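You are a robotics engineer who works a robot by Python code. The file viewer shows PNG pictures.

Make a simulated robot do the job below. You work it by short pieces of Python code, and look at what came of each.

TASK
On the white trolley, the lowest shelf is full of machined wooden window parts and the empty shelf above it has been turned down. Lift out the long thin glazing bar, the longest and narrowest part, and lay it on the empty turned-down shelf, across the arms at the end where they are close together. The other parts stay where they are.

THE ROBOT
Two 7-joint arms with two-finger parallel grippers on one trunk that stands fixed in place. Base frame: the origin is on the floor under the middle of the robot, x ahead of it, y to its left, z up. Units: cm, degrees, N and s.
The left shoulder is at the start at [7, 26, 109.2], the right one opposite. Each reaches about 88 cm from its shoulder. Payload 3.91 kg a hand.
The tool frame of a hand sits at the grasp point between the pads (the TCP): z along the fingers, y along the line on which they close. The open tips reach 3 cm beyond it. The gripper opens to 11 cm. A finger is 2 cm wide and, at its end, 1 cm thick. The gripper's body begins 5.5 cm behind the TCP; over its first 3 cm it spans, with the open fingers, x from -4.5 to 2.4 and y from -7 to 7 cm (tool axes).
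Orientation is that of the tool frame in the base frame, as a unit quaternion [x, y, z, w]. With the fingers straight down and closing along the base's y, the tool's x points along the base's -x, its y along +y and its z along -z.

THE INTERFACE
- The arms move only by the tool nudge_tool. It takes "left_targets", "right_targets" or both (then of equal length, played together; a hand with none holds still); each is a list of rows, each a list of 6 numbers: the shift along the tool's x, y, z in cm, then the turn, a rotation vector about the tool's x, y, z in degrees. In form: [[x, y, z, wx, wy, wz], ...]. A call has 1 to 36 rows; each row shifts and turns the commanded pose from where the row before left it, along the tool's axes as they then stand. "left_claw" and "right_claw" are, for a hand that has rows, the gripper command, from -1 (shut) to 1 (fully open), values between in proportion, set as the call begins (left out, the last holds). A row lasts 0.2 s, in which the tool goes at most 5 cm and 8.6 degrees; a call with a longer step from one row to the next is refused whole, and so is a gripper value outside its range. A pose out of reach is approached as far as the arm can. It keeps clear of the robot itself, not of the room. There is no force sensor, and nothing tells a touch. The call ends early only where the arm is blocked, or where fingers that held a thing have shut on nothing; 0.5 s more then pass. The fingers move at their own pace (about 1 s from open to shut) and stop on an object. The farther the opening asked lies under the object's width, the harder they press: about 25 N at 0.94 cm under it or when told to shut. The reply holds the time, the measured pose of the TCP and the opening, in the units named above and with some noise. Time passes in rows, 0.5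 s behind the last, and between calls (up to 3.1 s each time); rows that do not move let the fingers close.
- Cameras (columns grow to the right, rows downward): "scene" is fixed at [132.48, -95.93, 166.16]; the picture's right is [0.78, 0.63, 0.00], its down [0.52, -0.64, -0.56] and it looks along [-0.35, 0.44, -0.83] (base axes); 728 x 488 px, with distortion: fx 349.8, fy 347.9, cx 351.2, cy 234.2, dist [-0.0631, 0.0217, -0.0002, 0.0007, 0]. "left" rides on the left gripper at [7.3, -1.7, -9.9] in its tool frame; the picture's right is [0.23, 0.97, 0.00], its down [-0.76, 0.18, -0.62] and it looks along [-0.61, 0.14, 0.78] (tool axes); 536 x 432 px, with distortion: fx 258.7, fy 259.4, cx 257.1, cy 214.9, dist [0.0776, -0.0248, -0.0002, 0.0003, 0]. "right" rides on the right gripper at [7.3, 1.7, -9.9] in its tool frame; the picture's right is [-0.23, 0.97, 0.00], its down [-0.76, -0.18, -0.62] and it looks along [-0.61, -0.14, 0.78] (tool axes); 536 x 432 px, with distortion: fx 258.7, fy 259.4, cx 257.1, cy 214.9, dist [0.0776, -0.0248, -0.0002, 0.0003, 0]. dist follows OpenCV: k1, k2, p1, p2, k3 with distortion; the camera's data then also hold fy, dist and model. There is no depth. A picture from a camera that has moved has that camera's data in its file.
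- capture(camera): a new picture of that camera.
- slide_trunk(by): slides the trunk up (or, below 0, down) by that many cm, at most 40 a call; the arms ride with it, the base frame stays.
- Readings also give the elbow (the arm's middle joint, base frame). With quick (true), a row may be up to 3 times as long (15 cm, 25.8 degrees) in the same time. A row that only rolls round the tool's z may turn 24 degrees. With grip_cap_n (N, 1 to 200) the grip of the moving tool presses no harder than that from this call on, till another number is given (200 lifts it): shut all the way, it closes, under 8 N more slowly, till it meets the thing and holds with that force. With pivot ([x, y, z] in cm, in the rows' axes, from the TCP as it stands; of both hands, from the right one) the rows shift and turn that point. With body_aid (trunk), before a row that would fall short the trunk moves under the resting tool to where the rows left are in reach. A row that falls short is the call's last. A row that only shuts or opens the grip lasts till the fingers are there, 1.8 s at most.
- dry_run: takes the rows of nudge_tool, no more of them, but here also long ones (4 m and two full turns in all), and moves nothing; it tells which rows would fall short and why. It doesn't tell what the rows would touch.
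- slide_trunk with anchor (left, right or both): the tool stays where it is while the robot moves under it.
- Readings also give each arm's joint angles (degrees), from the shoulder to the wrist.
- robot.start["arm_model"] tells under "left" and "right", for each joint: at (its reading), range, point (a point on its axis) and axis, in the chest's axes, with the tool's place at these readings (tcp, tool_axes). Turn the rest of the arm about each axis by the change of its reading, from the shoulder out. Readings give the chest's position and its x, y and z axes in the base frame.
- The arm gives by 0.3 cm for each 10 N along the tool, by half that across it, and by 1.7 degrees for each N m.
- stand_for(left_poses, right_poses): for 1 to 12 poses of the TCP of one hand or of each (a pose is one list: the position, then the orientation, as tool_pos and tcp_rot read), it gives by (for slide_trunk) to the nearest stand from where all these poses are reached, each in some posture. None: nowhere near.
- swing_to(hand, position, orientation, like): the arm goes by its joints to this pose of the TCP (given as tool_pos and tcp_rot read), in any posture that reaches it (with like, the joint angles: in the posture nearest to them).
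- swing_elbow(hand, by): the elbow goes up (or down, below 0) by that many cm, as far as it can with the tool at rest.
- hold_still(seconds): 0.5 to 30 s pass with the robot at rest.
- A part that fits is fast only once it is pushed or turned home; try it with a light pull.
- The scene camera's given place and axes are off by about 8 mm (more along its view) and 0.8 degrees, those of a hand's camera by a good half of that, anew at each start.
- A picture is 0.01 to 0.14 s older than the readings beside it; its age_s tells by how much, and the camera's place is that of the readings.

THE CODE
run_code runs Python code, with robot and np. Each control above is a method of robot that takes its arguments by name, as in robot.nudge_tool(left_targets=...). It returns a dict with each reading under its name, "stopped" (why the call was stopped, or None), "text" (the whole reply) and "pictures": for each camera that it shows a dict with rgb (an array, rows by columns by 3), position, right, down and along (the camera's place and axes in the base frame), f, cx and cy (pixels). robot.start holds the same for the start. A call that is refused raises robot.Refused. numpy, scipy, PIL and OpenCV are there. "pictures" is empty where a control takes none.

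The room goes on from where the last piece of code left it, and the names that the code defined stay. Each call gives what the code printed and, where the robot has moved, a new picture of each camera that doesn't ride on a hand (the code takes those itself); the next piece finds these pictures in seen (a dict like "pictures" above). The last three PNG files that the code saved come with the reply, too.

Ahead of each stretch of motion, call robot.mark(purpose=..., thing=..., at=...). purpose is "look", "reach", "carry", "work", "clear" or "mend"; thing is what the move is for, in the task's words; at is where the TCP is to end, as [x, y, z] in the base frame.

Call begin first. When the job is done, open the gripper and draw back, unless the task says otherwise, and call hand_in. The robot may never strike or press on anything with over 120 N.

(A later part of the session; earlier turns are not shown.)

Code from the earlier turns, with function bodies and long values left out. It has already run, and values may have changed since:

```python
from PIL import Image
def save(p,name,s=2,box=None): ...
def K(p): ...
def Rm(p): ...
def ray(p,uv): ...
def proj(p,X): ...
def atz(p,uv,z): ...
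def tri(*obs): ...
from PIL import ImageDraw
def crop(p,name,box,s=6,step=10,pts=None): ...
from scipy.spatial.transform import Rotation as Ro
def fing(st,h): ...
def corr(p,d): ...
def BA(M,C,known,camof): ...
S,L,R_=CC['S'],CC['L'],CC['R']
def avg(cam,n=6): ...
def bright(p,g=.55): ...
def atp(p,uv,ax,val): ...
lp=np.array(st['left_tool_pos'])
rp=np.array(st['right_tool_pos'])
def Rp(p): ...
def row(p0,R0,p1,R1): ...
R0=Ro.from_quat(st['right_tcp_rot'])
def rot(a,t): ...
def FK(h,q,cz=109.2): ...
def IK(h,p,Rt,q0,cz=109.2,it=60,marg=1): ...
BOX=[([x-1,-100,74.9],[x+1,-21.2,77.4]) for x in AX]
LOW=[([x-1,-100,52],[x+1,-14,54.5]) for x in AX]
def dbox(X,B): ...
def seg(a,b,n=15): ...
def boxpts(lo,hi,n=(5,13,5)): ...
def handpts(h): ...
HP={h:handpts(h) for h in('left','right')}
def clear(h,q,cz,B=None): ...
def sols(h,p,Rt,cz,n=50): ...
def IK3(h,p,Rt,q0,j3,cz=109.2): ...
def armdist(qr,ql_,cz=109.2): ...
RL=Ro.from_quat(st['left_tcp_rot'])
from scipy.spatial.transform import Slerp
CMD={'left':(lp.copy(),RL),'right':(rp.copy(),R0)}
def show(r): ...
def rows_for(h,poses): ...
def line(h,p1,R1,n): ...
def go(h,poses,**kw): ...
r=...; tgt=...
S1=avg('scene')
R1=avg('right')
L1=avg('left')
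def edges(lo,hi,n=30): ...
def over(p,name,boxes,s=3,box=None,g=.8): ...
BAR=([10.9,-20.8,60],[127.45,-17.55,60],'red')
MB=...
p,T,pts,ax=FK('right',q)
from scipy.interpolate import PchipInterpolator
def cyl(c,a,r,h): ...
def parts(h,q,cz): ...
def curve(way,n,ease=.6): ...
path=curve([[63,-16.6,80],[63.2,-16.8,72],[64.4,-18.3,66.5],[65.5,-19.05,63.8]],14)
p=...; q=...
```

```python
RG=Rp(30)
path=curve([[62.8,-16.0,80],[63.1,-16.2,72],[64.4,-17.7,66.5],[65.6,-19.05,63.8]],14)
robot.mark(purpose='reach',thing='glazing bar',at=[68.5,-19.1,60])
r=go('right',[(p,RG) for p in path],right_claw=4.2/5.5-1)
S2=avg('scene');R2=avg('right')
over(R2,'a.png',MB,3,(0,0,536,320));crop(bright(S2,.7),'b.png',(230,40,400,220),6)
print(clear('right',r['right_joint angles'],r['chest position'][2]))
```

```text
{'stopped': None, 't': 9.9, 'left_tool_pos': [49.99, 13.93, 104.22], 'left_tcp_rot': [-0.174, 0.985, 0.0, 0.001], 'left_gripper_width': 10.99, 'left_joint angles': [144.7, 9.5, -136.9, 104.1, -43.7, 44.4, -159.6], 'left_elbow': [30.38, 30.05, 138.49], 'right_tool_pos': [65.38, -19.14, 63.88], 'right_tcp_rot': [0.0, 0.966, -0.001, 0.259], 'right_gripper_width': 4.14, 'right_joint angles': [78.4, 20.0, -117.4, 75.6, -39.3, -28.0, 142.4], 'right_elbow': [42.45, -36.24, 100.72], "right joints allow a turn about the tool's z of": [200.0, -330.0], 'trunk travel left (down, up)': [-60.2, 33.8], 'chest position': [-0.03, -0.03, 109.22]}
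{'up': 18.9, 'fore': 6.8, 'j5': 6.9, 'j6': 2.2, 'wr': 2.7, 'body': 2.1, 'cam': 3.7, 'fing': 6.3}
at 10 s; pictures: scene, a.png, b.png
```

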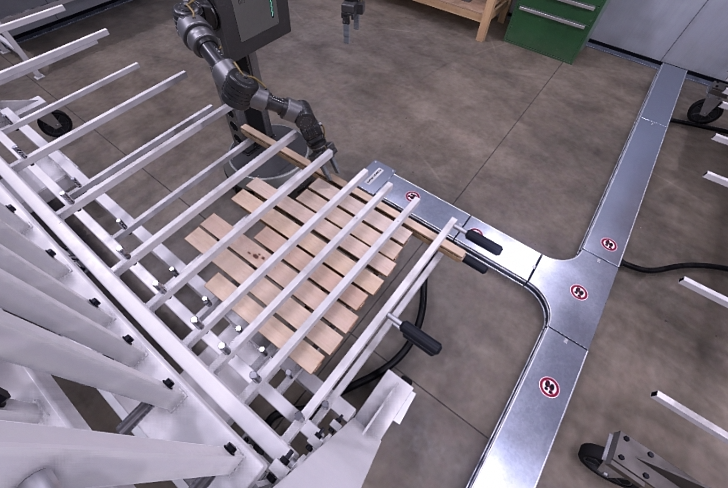

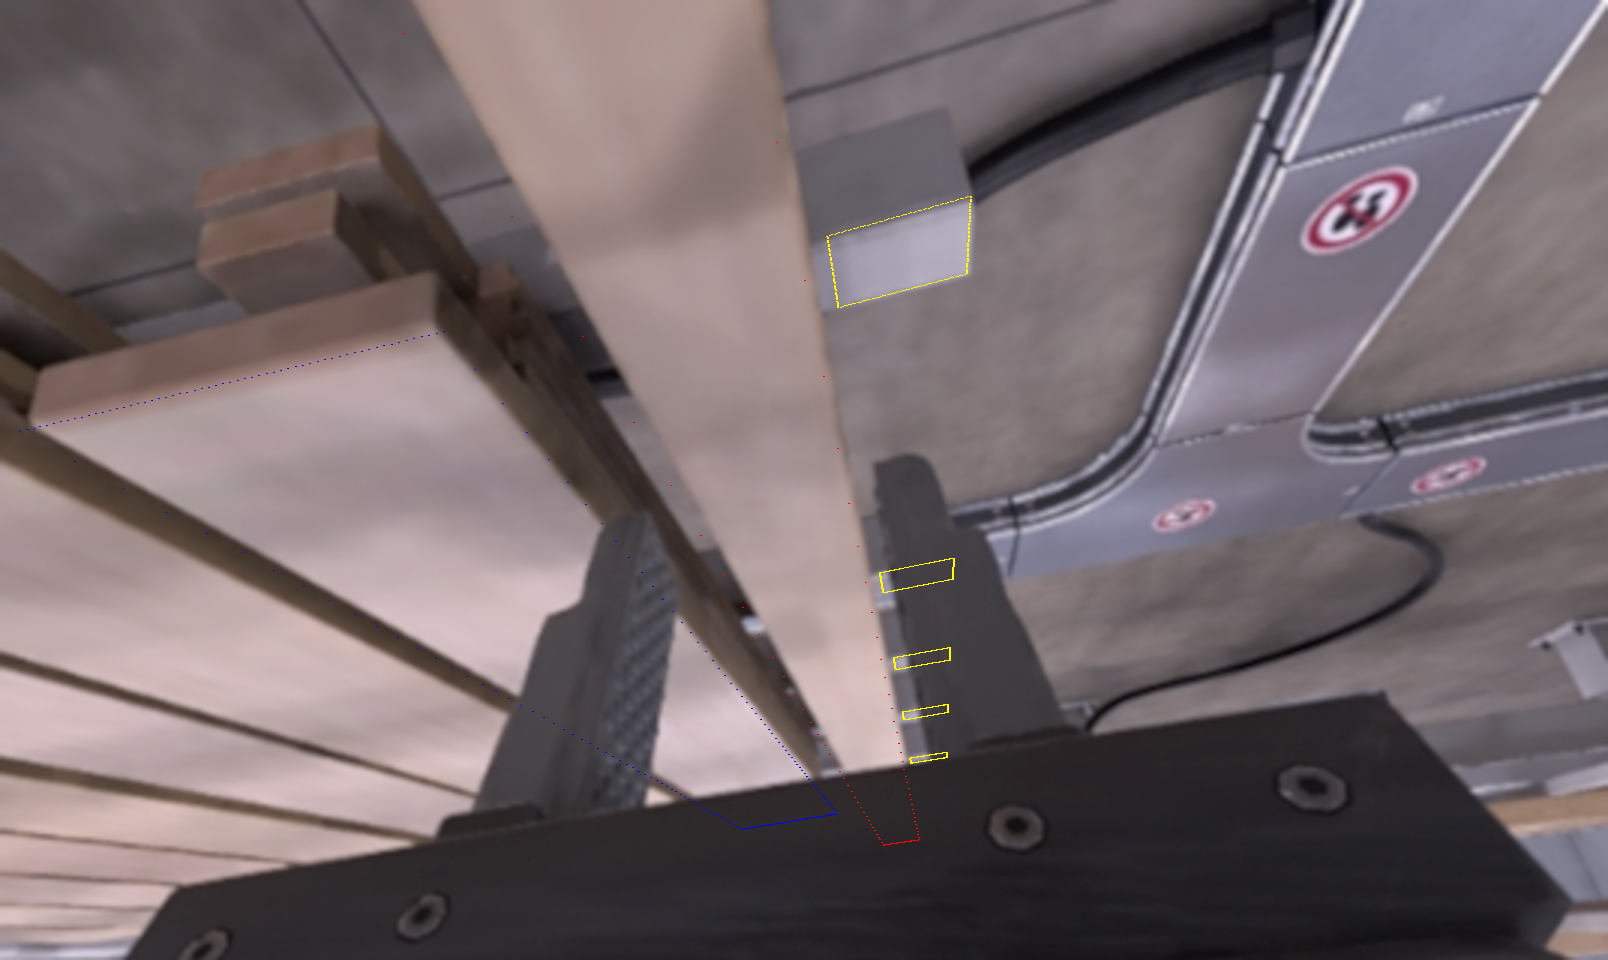

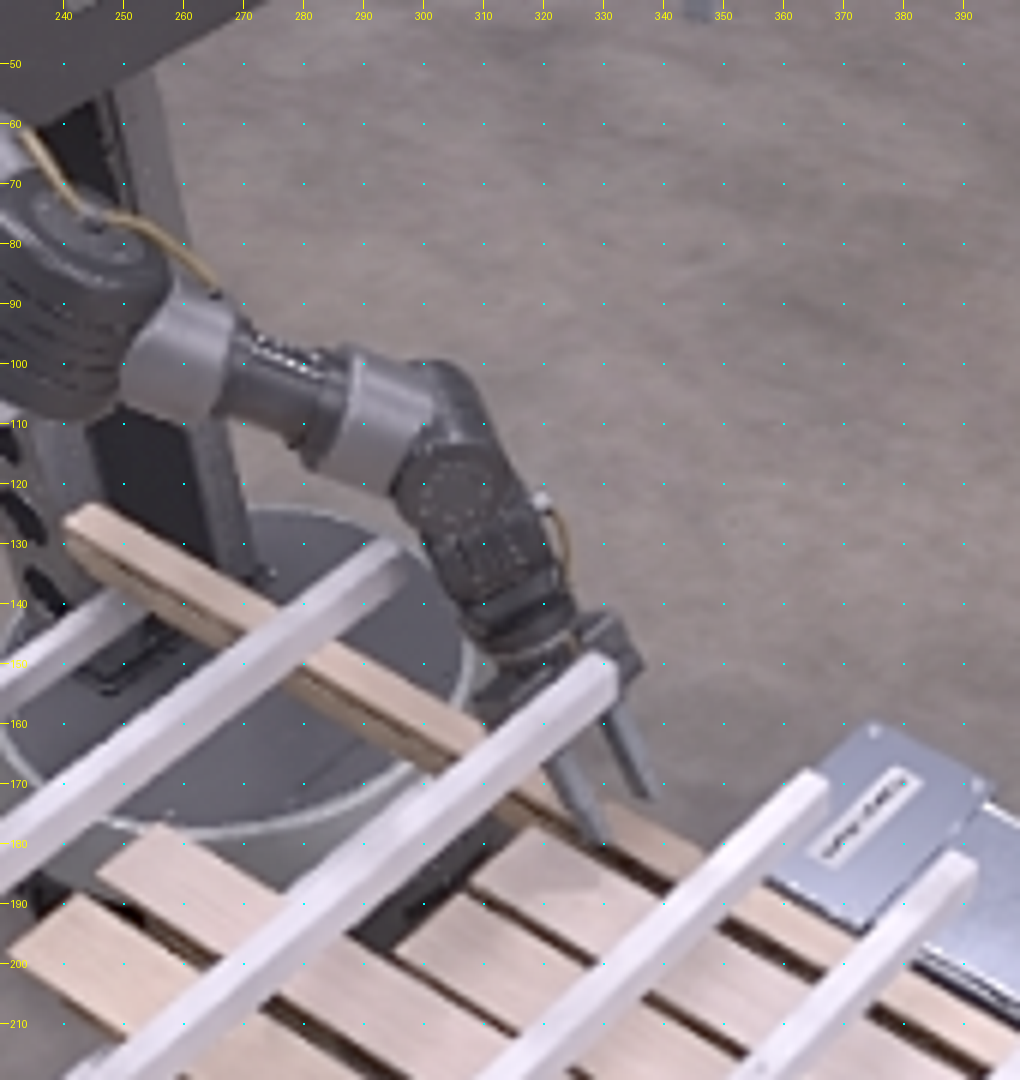

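```python
f3=lambda u:(np.array(u)/3-.5)
for z in(59.7,60): print(z,[atz(R2,f3(u),z).round(2) for u in[(417,3),(590,330),(720,550),(767,3),(832,375),(866,545)]])
print([atz(R2,f3(u),59.9).round(2) for u in[(438,333),(598,520),(680,615)]])
for z in(54.5,56,57.5): print(z,[atz(R2,f3(u),z).round(2) for u in[(512,265),(530,300),(600,400),(690,545)]])
print(proj(R2,fing(r,'right'))[[0,1,4,5]]*3+1.5, fing(r,'right')[[0,1,4,5]].round(2))
crop(bright(R2,.6),'a.png',(130,70,340,260),6,pts=proj(R2,fing(r,'right')))
```

```text
59.7 [array([ 58.27, -20.64,  59.7 ]), array([ 62.46, -20.77,  59.7 ]), array([ 69.51, -20.68,  59.7 ]), array([ 59.12, -17.38,  59.7 ]), array([ 64.6 , -17.41,  59.7 ]), array([ 70.71, -17.35,  59.7 ])]
60 [array([ 58.12, -20.53,  60.  ]), array([ 62.17, -20.65,  60.  ]), array([ 68.99, -20.57,  60.  ]), array([ 58.94, -17.38,  60.  ]), array([ 64.24, -17.41,  60.  ]), array([ 70.15, -17.36,  60.  ])]
[array([ 61.7 , -22.69,  59.9 ]), array([ 66.97, -22.6 ,  59.9 ]), array([ 72.08, -22.49,  59.9 ])]
54.5 [array([ 65.34, -23.52,  54.5 ]), array([ 66.26, -23.61,  54.5 ]), array([ 69.7 , -23.47,  54.5 ]), array([ 77.8, -23.5,  54.5])]
56 [array([ 64.13, -22.87,  56.  ]), array([ 64.95, -22.95,  56.  ]), array([ 68.03, -22.82,  56.  ]), array([ 75.27, -22.85,  56.  ])]
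57.5 [array([ 62.91, -22.22,  57.5 ]), array([ 63.64, -22.29,  57.5 ]), array([ 66.35, -22.18,  57.5 ]), array([ 72.73, -22.21,  57.5 ])]
[[681.87269519 605.5580998 ]
 [649.27650513 520.4507989 ]
 [884.69983895 564.49565507]
 [868.99072981 472.14287391]] [[ 67.75 -21.22  61.79]
 [ 66.01 -21.22  60.79]
 [ 67.75 -17.08  61.78]
 [ 66.02 -17.08  60.78]]
at 10 s; pictures: a.png
```

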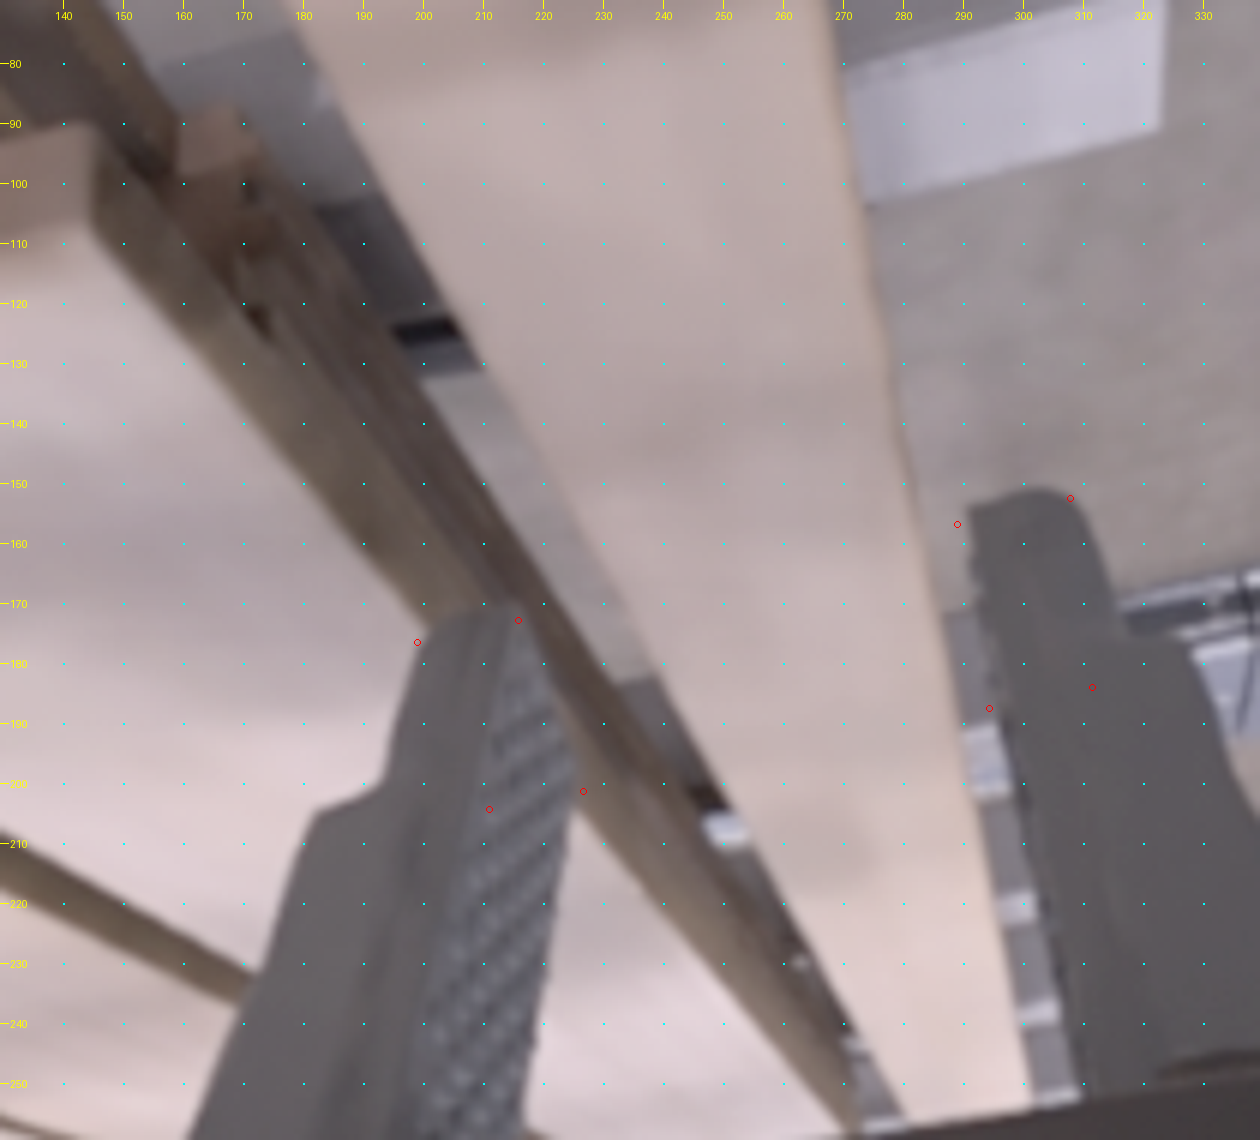

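```python
path=curve([[66.2,-18.88,63.0],[68.65,-18.85,59.95]],6)
r=go('right',[(p,RG) for p in path])
p=np.array(r['right_tool_pos'])
if not r['stopped'] and np.linalg.norm(p-[68.5,-18.93,60])<.45:
    R3=avg('right',3)
    r=robot.nudge_tool(right_targets=[[0]*6],right_claw=-1);show(r)
S4=avg('scene');R4=avg('right')
over(R4,'a.png',MB,3,(0,0,536,320));crop(bright(S4,.7),'b.png',(230,80,480,290),5)
print(clear('right',r['right_joint angles'],r['chest position'][2]))
```

```text
{'stopped': None, 't': 11.5, 'left_tool_pos': [50.01, 13.95, 104.23], 'left_tcp_rot': [-0.174, 0.985, 0.0, 0.001], 'left_gripper_width': 10.99, 'left_joint angles': [144.7, 9.5, -136.9, 104.1, -43.7, 44.4, -159.6], 'left_elbow': [30.38, 30.05, 138.49], 'right_tool_pos': [68.63, -18.86, 59.9], 'right_tcp_rot': [-0.001, 0.966, -0.001, 0.259], 'right_gripper_width': 4.14, 'right_joint angles': [73.3, 14.5, -117.7, 59.1, -34.0, -21.0, 135.3], 'right_elbow': [42.41, -32.83, 97.04], "right joints allow a turn about the tool's z of": [200.0, -330.0], 'trunk travel left (down, up)': [-60.2, 33.8], 'chest position': [-0.02, -0.02, 109.22]}
{'stopped': None, 't': 12.1, 'left_tool_pos': [50.01, 13.91, 104.23], 'left_tcp_rot': [-0.174, 0.985, 0.0, 0.001], 'left_gripper_width': 10.99, 'left_joint angles': [144.7, 9.5, -136.9, 104.1, -43.7, 44.4, -159.6], 'left_elbow': [30.38, 30.05, 138.49], 'right_tool_pos': [68.6, -19.02, 59.98], 'right_tcp_rot': [0.0, 0.966, -0.001, 0.259], 'right_gripper_width': 3.28, 'right_joint angles': [73.3, 14.6, -117.6, 59.2, -34.1, -21.1, 135.4], 'right_elbow': [42.18, -32.78, 97.23], "right joints allow a turn about the tool's z of": [200.0, -330.0], 'trunk travel left (down, up)': [-60.2, 33.8], 'chest position': [-0.02, -0.05, 109.22]}
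{'up': 15.7, 'fore': 4.8, 'j5': 4.2, 'j6': 3.3, 'wr': 2.4, 'body': 3.9, 'cam': 8.4, 'fing': 2.6}
at 12 s; pictures: scene, a.png, b.png
```

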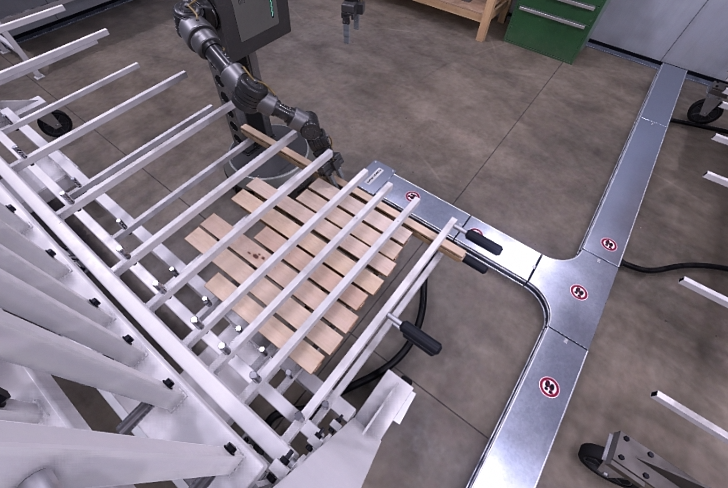

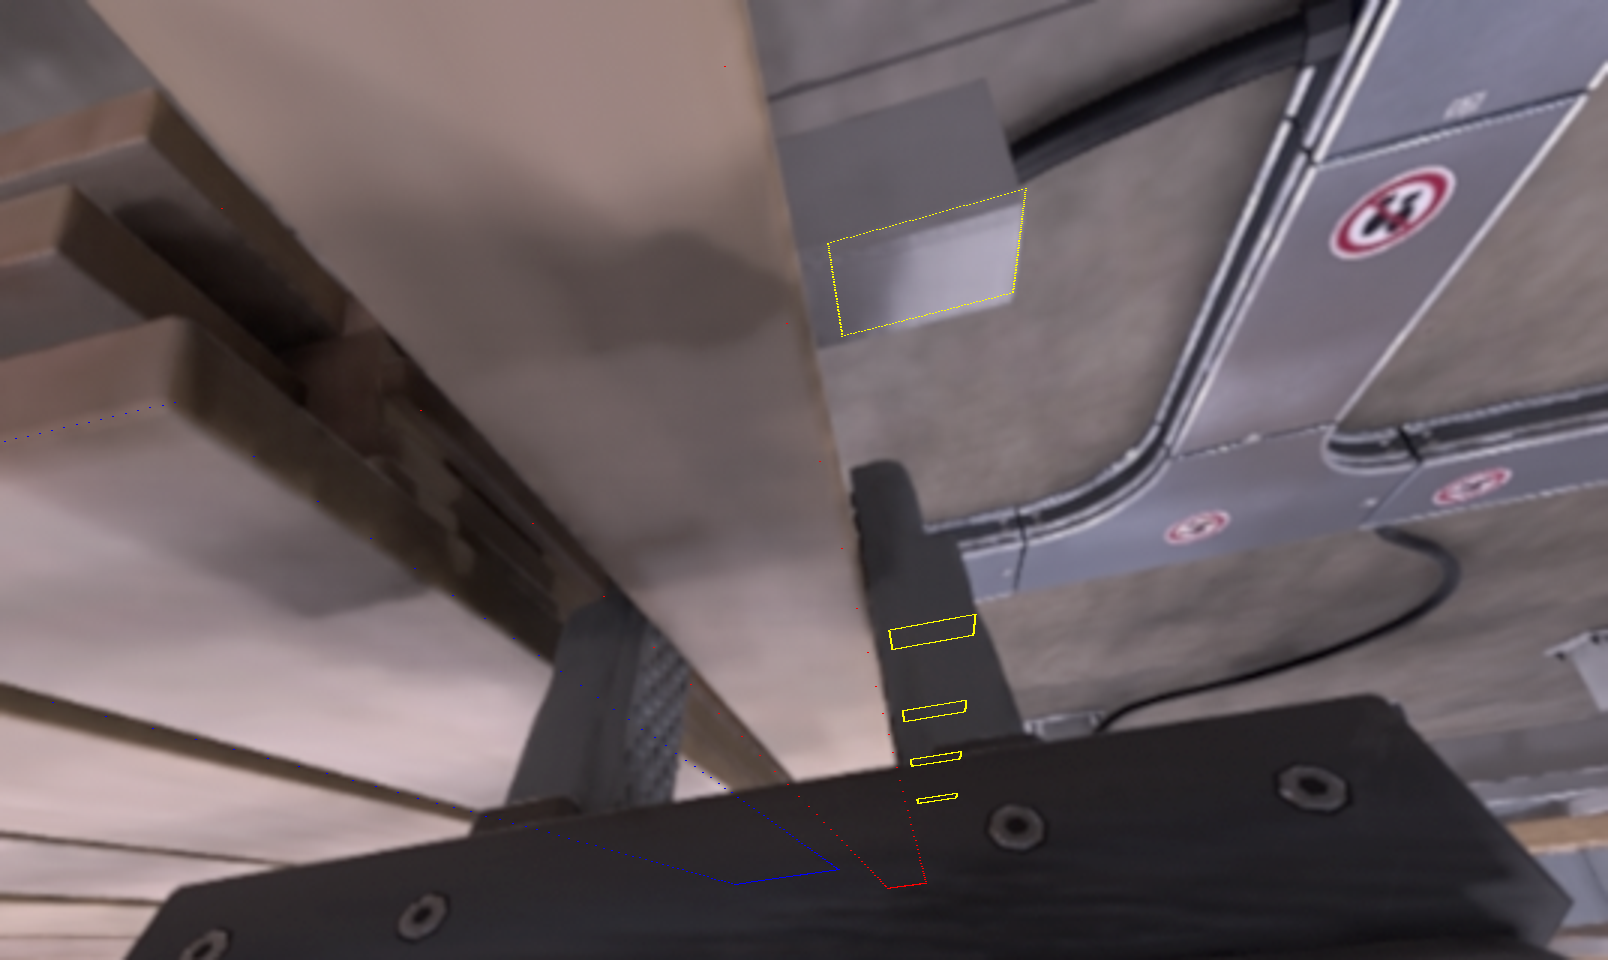

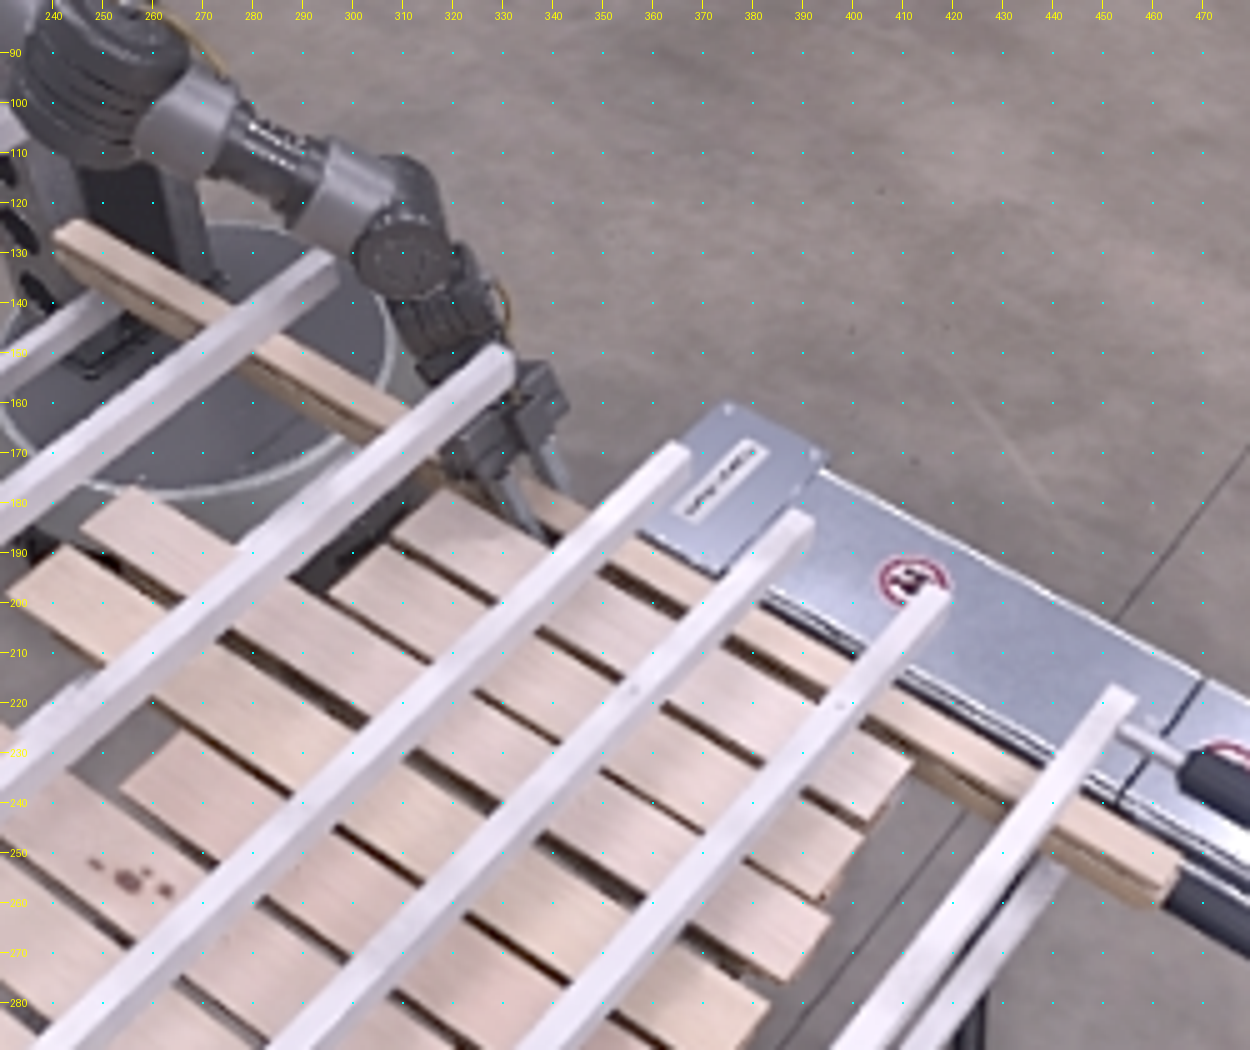

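```python
robot.mark(purpose='carry',thing='glazing bar',at=[68.6,-32,82.8])
path=curve([[68.3,-18.6,61.4],[67.8,-16.4,63.0]],6)
for p in path:
    q=IK3('right',p,RG.as_matrix(),r['right_joint angles'],-117);print(p.round(1),min(clear('right',q,109.2).values()))
r=go('right',[(p,RG) for p in path])
S5=avg('scene');R5=avg('right',3);L5=avg('left',3)
def barbox(r):
    d=np.array(r['right_tool_pos'])-[68.6,-19.02,59.98];return (np.array([10.9,-20.7,60])+d,np.array([127.45,-17.45,60])+d,'red')
over(R5,'a.png',[barbox(r)],2,(0,0,536,320));over(S5,'b.png',[barbox(r)],6,(220,80,500,290));over(L5,'c.png',[barbox(r)],3,(0,0,300,320))
```

```text
[ 68.5 -18.8  60.4] 2.4
[ 68.4 -18.7  61.2] 2.2
[ 68.2 -18.3  61.8] 2.2
[ 68.  -17.7  62.4] 2.2
[ 67.9 -16.9  62.8] 2.6
[ 67.8 -16.4  63. ] 2.7
{'stopped': None, 't': 14.5, 'left_tool_pos': [50.08, 13.98, 104.17], 'left_tcp_rot': [-0.174, 0.985, 0.001, 0.0], 'left_gripper_width': 10.99, 'left_joint angles': [144.6, 9.6, -136.9, 104.2, -43.7, 44.2, -159.5], 'left_elbow': [30.73, 30.19, 138.68], 'right_tool_pos': [67.81, -16.29, 63.03], 'right_tcp_rot': [-0.001, 0.966, -0.001, 0.259], 'right_gripper_width': 3.28, 'right_joint angles': [76.6, 14.4, -115.9, 66.1, -39.5, -24.7, 140.2], 'right_elbow': [42.94, -32.68, 99.45], "right joints allow a turn about the tool's z of": [190.0, -330.0], 'trunk travel left (down, up)': [-60.2, 33.8], 'chest position': [0.04, -0.09, 109.29]}
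at 15 s; pictures: scene, a.png, b.png, c.png
```

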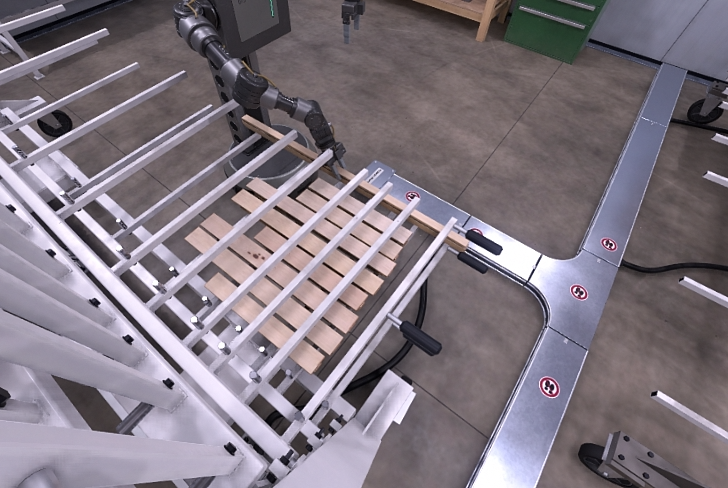

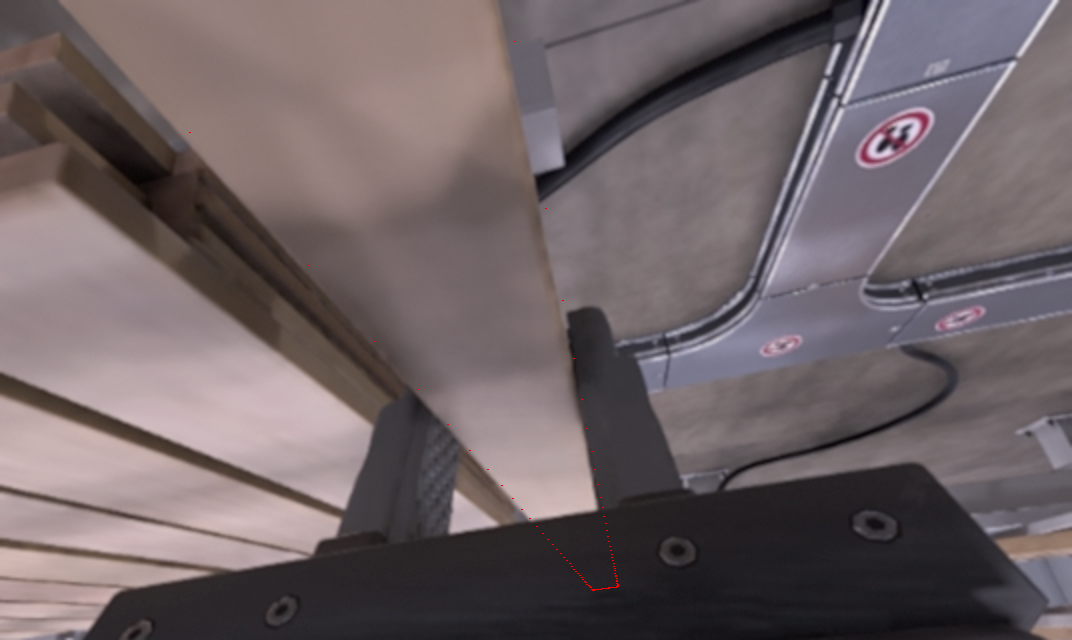

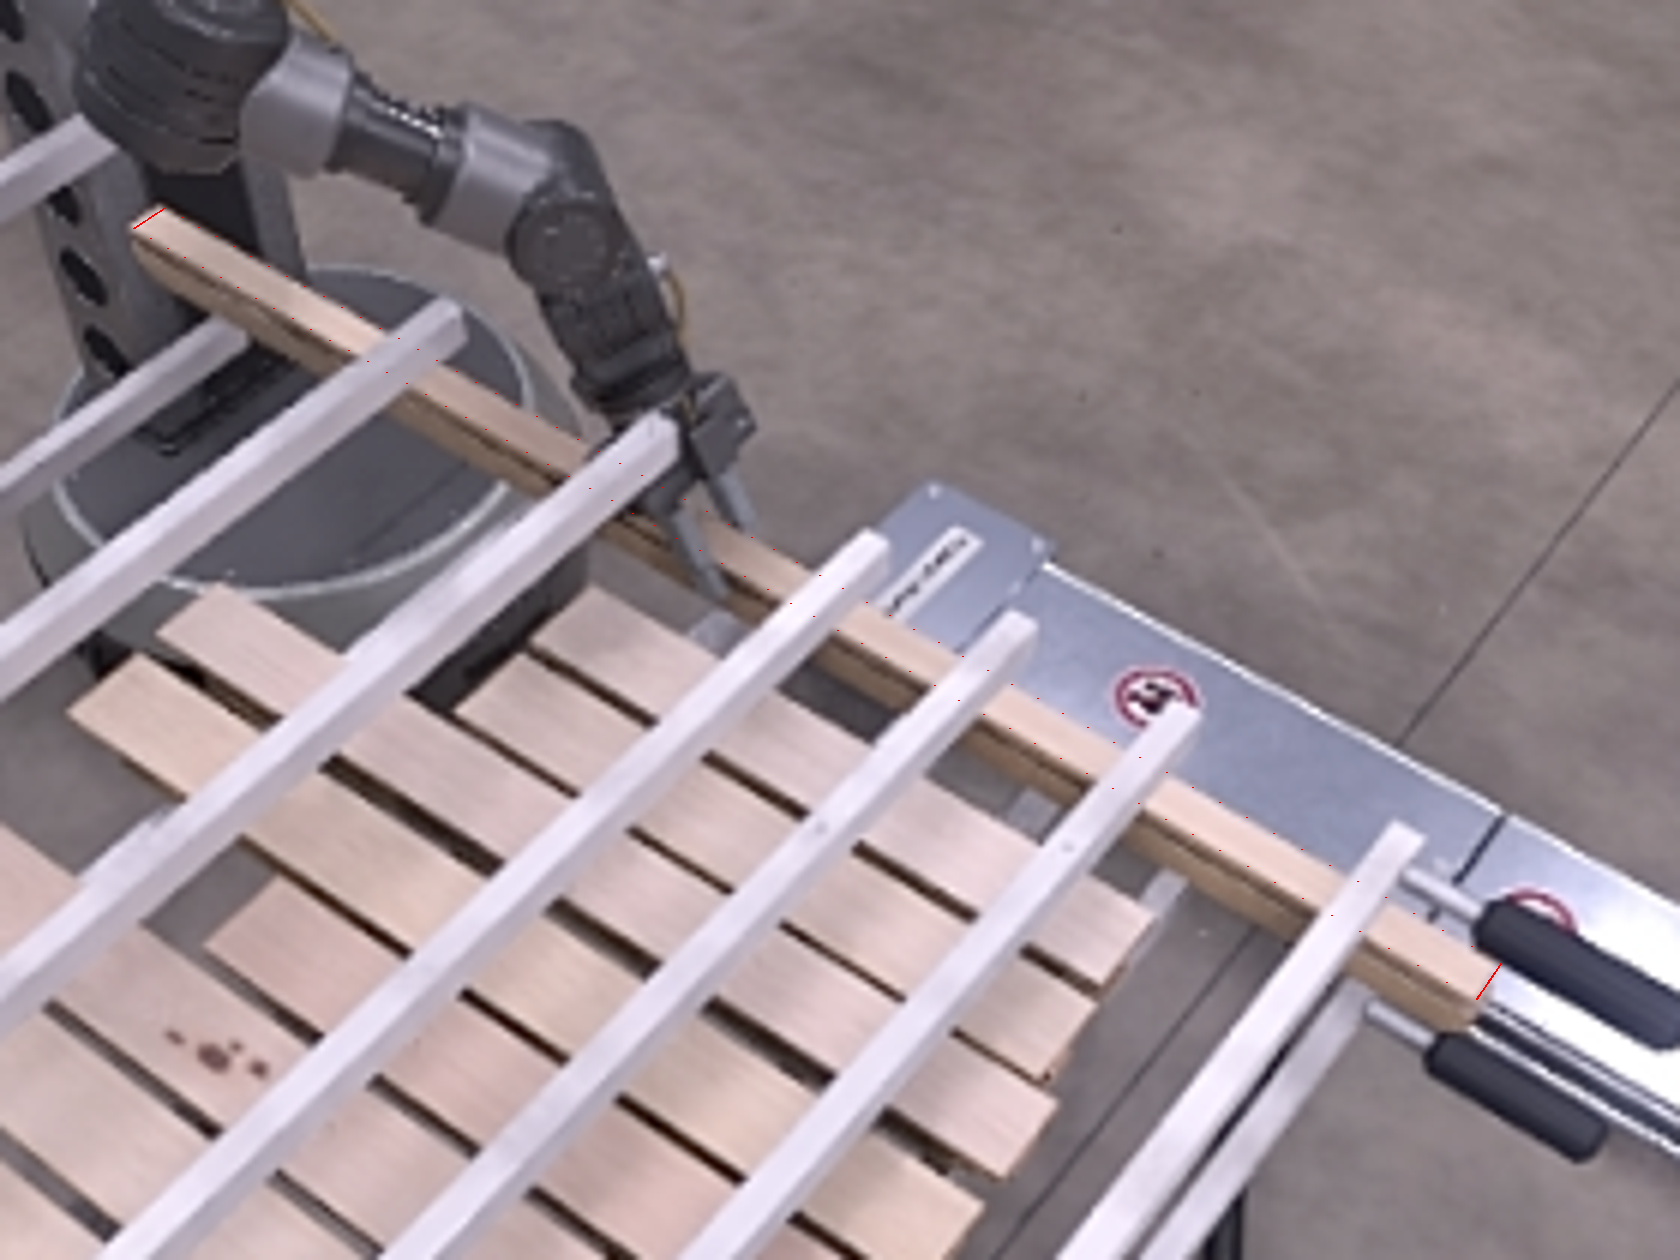

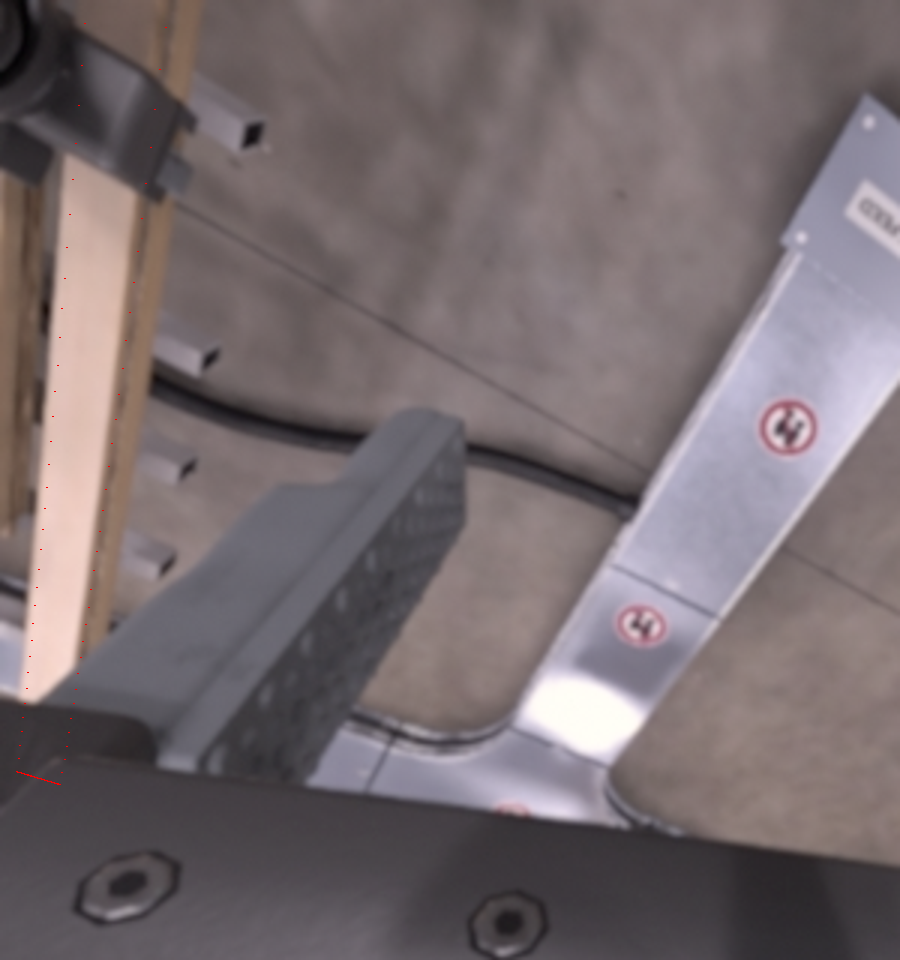

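```python
path=curve([[67.6,-13.8,65.5],[67.6,-12.8,70],[67.8,-13.0,77],[68.2,-14.6,83],[68.6,-19,86.2],[68.6,-27,86.3],[68.6,-31,85.6],[68.6,-32,84.4]],26,.5)
ok=True;ql2=r['left_joint angles']
for p in path:
    q=IK3('right',p,RG.as_matrix(),r['right_joint angles'],-117);d=p-[68.6,-19.02,59.98]
    bc=dbox(boxpts(np.array([10.9,-20.7,54.4])+d,np.array([127.45,-17.4,60])+d,(118,2,4)),BOX+LOW+[([-15,-17.5,90.7],[13,17.5,120])])
    c=min(clear('right',q,109.2).values());print(p.round(1),q.round(0),c,round(bc,1),round(armdist(q,ql2),1));ok&=c>1.7 and bc>1.2
if ok: r=go('right',[(p,RG) for p in path])
S6=avg('scene');R6=avg('right',3)
over(R6,'a.png',[barbox(r)]+MB[2:11],2,(0,0,536,320));over(S6,'b.png',[barbox(r)],5,(170,50,510,290))
```

```text
[ 67.7 -15.6  63.5] [  77.   13. -117.   66.  -40.  -24.  142.] 2.4 3.4 26.7
[ 67.7 -14.8  64.2] [  78.   13. -117.   67.  -41.  -24.  143.] 2.1 4.1 25.7
[ 67.6 -14.1  65. ] [  79.   12. -117.   68.  -42.  -24.  145.] 2.0 4.9 24.6
[ 67.6 -13.6  66.1] [  80.   12. -117.   69.  -44.  -24.  146.] 2.0 6.0 23.7
[ 67.6 -13.2  67.4] [  82.   11. -117.   70.  -45.  -24.  148.] 2.1 7.3 22.7
[ 67.6 -12.9  69. ] [  84.   11. -117.   72.  -47.  -24.  150.] 2.3 8.9 21.8
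[ 67.6 -12.8  70.6] [  86.   12. -117.   74.  -48.  -23.  152.] 2.4 7.9 21.2
[ 67.6 -12.8  72.4] [  88.   12. -117.   76.  -50.  -22.  153.] 2.5 7.1 20.7
[ 67.7 -12.9  74.2] [  90.   12. -117.   77.  -51.  -21.  154.] 3.2 6.7 20.4
[ 67.8 -13.   76.1] [  93.   13. -117.   79.  -53.  -20.  156.] 4.4 6.6 19.6
[ 67.8 -13.1  78.1] [  95.   13. -117.   80.  -54.  -19.  157.] 4.5 6.4 19.0
[ 68.  -13.5  80.1] [  98.   14. -117.   81.  -55.  -17.  158.] 4.1 6.0 18.7
[ 68.1 -14.2  82. ] [ 100.   15. -117.   83.  -56.  -15.  158.] 3.8 5.4 18.8
[ 68.3 -15.   83.6] [ 102.   16. -117.   83.  -56.  -14.  158.] 4.1 4.6 19.3
[ 68.5 -16.5  85.1] [ 103.   18. -117.   84.  -57.  -13.  157.] 4.8 3.7 20.6
[ 68.6 -18.4  86.1] [ 105.   20. -117.   85.  -57.  -12.  155.] 5.6 3.3 22.4
[ 68.6 -20.1  86.2] [ 105.   22. -117.   86.  -56.  -12.  153.] 5.8 3.2 24.1
[ 68.6 -21.9  86.3] [ 105.   25. -117.   87.  -56.  -12.  152.] 5.8 3.3 25.9
[ 68.6 -23.7  86.3] [ 105.   27. -117.   87.  -55.  -12.  150.] 5.8 3.3 27.7
[ 68.6 -25.4  86.3] [ 105.   29. -117.   87.  -55.  -12.  148.] 5.8 3.3 29.4
[ 68.6 -26.9  86.3] [ 105.   31. -117.   87.  -55.  -11.  146.] 5.8 3.3 30.9
[ 68.6 -28.4  86.2] [ 105.   33. -117.   87.  -54.  -11.  144.] 5.7 3.2 32.4
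[ 68.6 -29.7  86. ] [ 104.   34. -117.   87.  -54.  -11.  142.] 5.5 3.0 33.7
[ 68.6 -30.8  85.7] [ 104.   36. -117.   87.  -53.  -11.  141.] 5.2 2.7 34.8
[ 68.6 -31.5  85.2] [ 103.   36. -117.   87.  -52.  -11.  140.] 4.7 2.2 35.5
[ 68.6 -32.   84.4] [ 102.   37. -117.   86.  -52.  -12.  139.] 4.0 1.4 36.1
{'stopped': None, 't': 21.2, 'left_tool_pos': [50.08, 13.97, 104.16], 'left_tcp_rot': [-0.174, 0.985, 0.001, 0.0], 'left_gripper_width': 10.99, 'left_joint angles': [144.8, 9.5, -136.9, 104.0, -43.7, 44.5, -159.7], 'left_elbow': [30.78, 30.08, 138.56], 'right_tool_pos': [68.65, -31.7, 84.43], 'right_tcp_rot': [-0.002, 0.965, 0.001, 0.263], 'right_gripper_width': 3.28, 'right_joint angles': [98.4, 38.6, -108.2, 86.3, -56.6, -15.1, 135.9], 'right_elbow': [38.36, -47.29, 112.79], "right joints allow a turn about the tool's z of": [40.0, -320.0], 'trunk travel left (down, up)': [-60.2, 33.8], 'chest position': [0.17, -0.07, 109.07]}
at 21 s; pictures: scene, a.png, b.png
```

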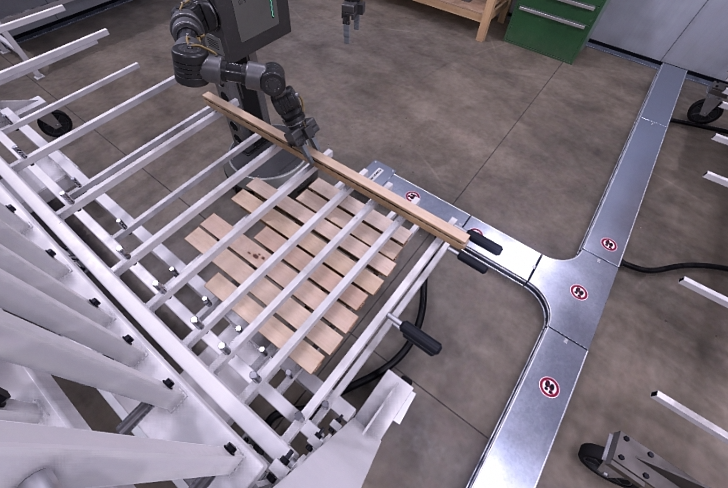

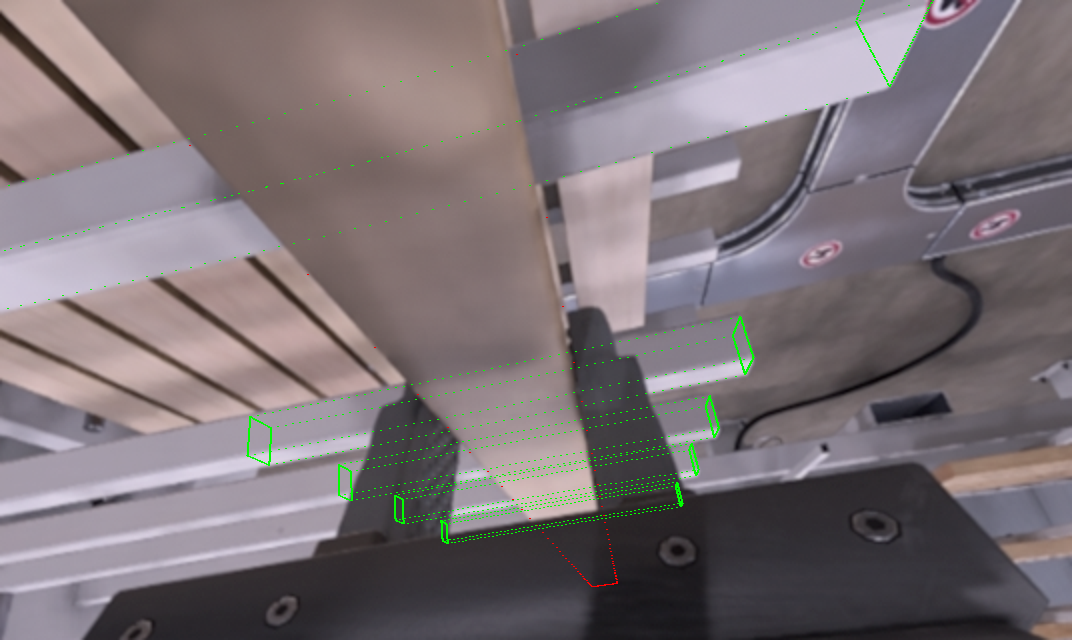

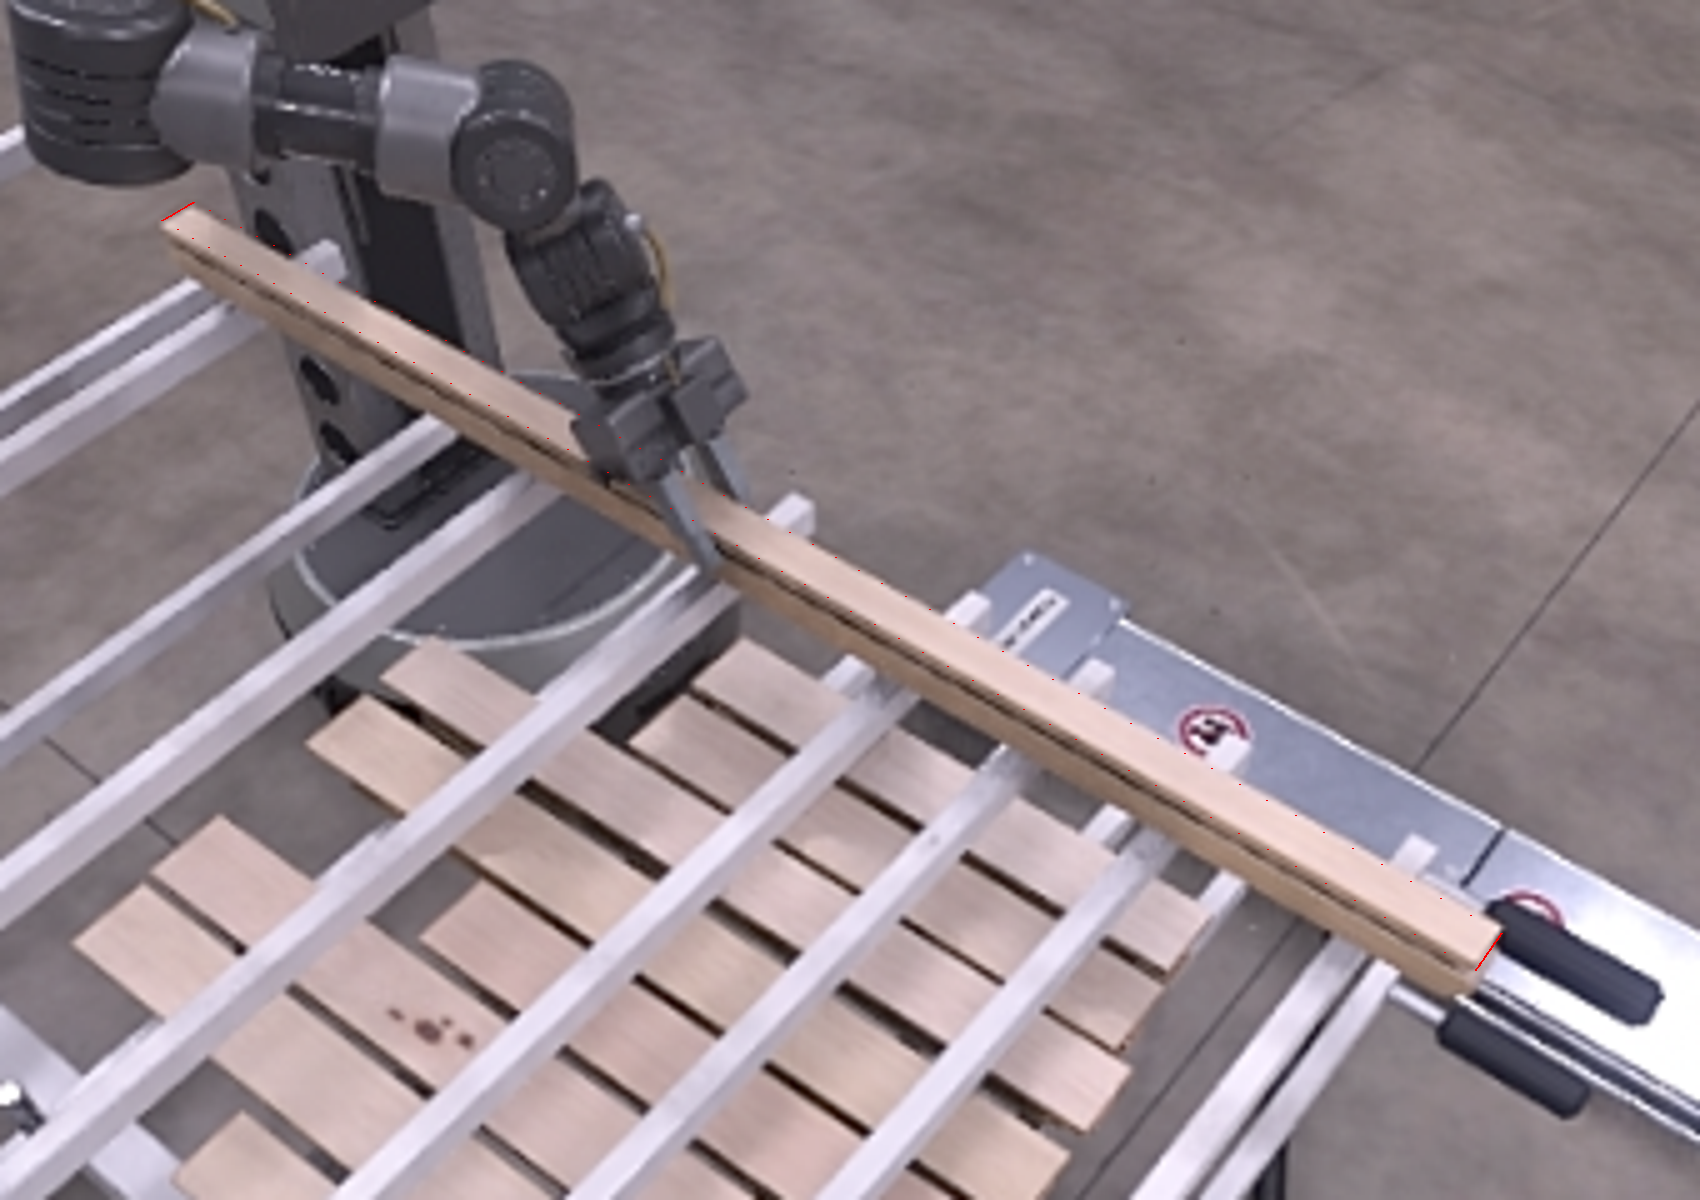

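```python
r=go('right',line('right',[68.6,-32,82.7],RG,4))
S7=avg('scene');R7=avg('right',3)
d=np.array([r['right_tool_pos'][0]-68.6,r['right_tool_pos'][1]+19.02,22.9])
FB=(np.array([10.9,-20.7,54.5])+d,np.array([127.45,-17.45,60])+d,'red')
over(R7,'a.png',MB[2:11],2,(0,0,536,320));over(S7,'b.png',[FB],5,(170,50,510,290))
```

```text
{'stopped': None, 't': 22.5, 'left_tool_pos': [50.07, 13.95, 104.17], 'left_tcp_rot': [-0.174, 0.985, 0.001, 0.0], 'left_gripper_width': 10.99, 'left_joint angles': [144.8, 9.5, -136.8, 104.0, -43.7, 44.5, -159.7], 'left_elbow': [30.78, 30.08, 138.56], 'right_tool_pos': [68.64, -31.99, 82.67], 'right_tcp_rot': [0.0, 0.966, 0.0, 0.258], 'right_gripper_width': 3.28, 'right_joint angles': [96.5, 38.4, -108.4, 85.1, -55.2, -15.5, 134.9], 'right_elbow': [38.35, -47.03, 111.38], "right joints allow a turn about the tool's z of": [40.0, -320.0], 'trunk travel left (down, up)': [-60.2, 33.8], 'chest position': [0.16, -0.09, 109.07]}
at 22 s; pictures: scene, a.png, b.png
```

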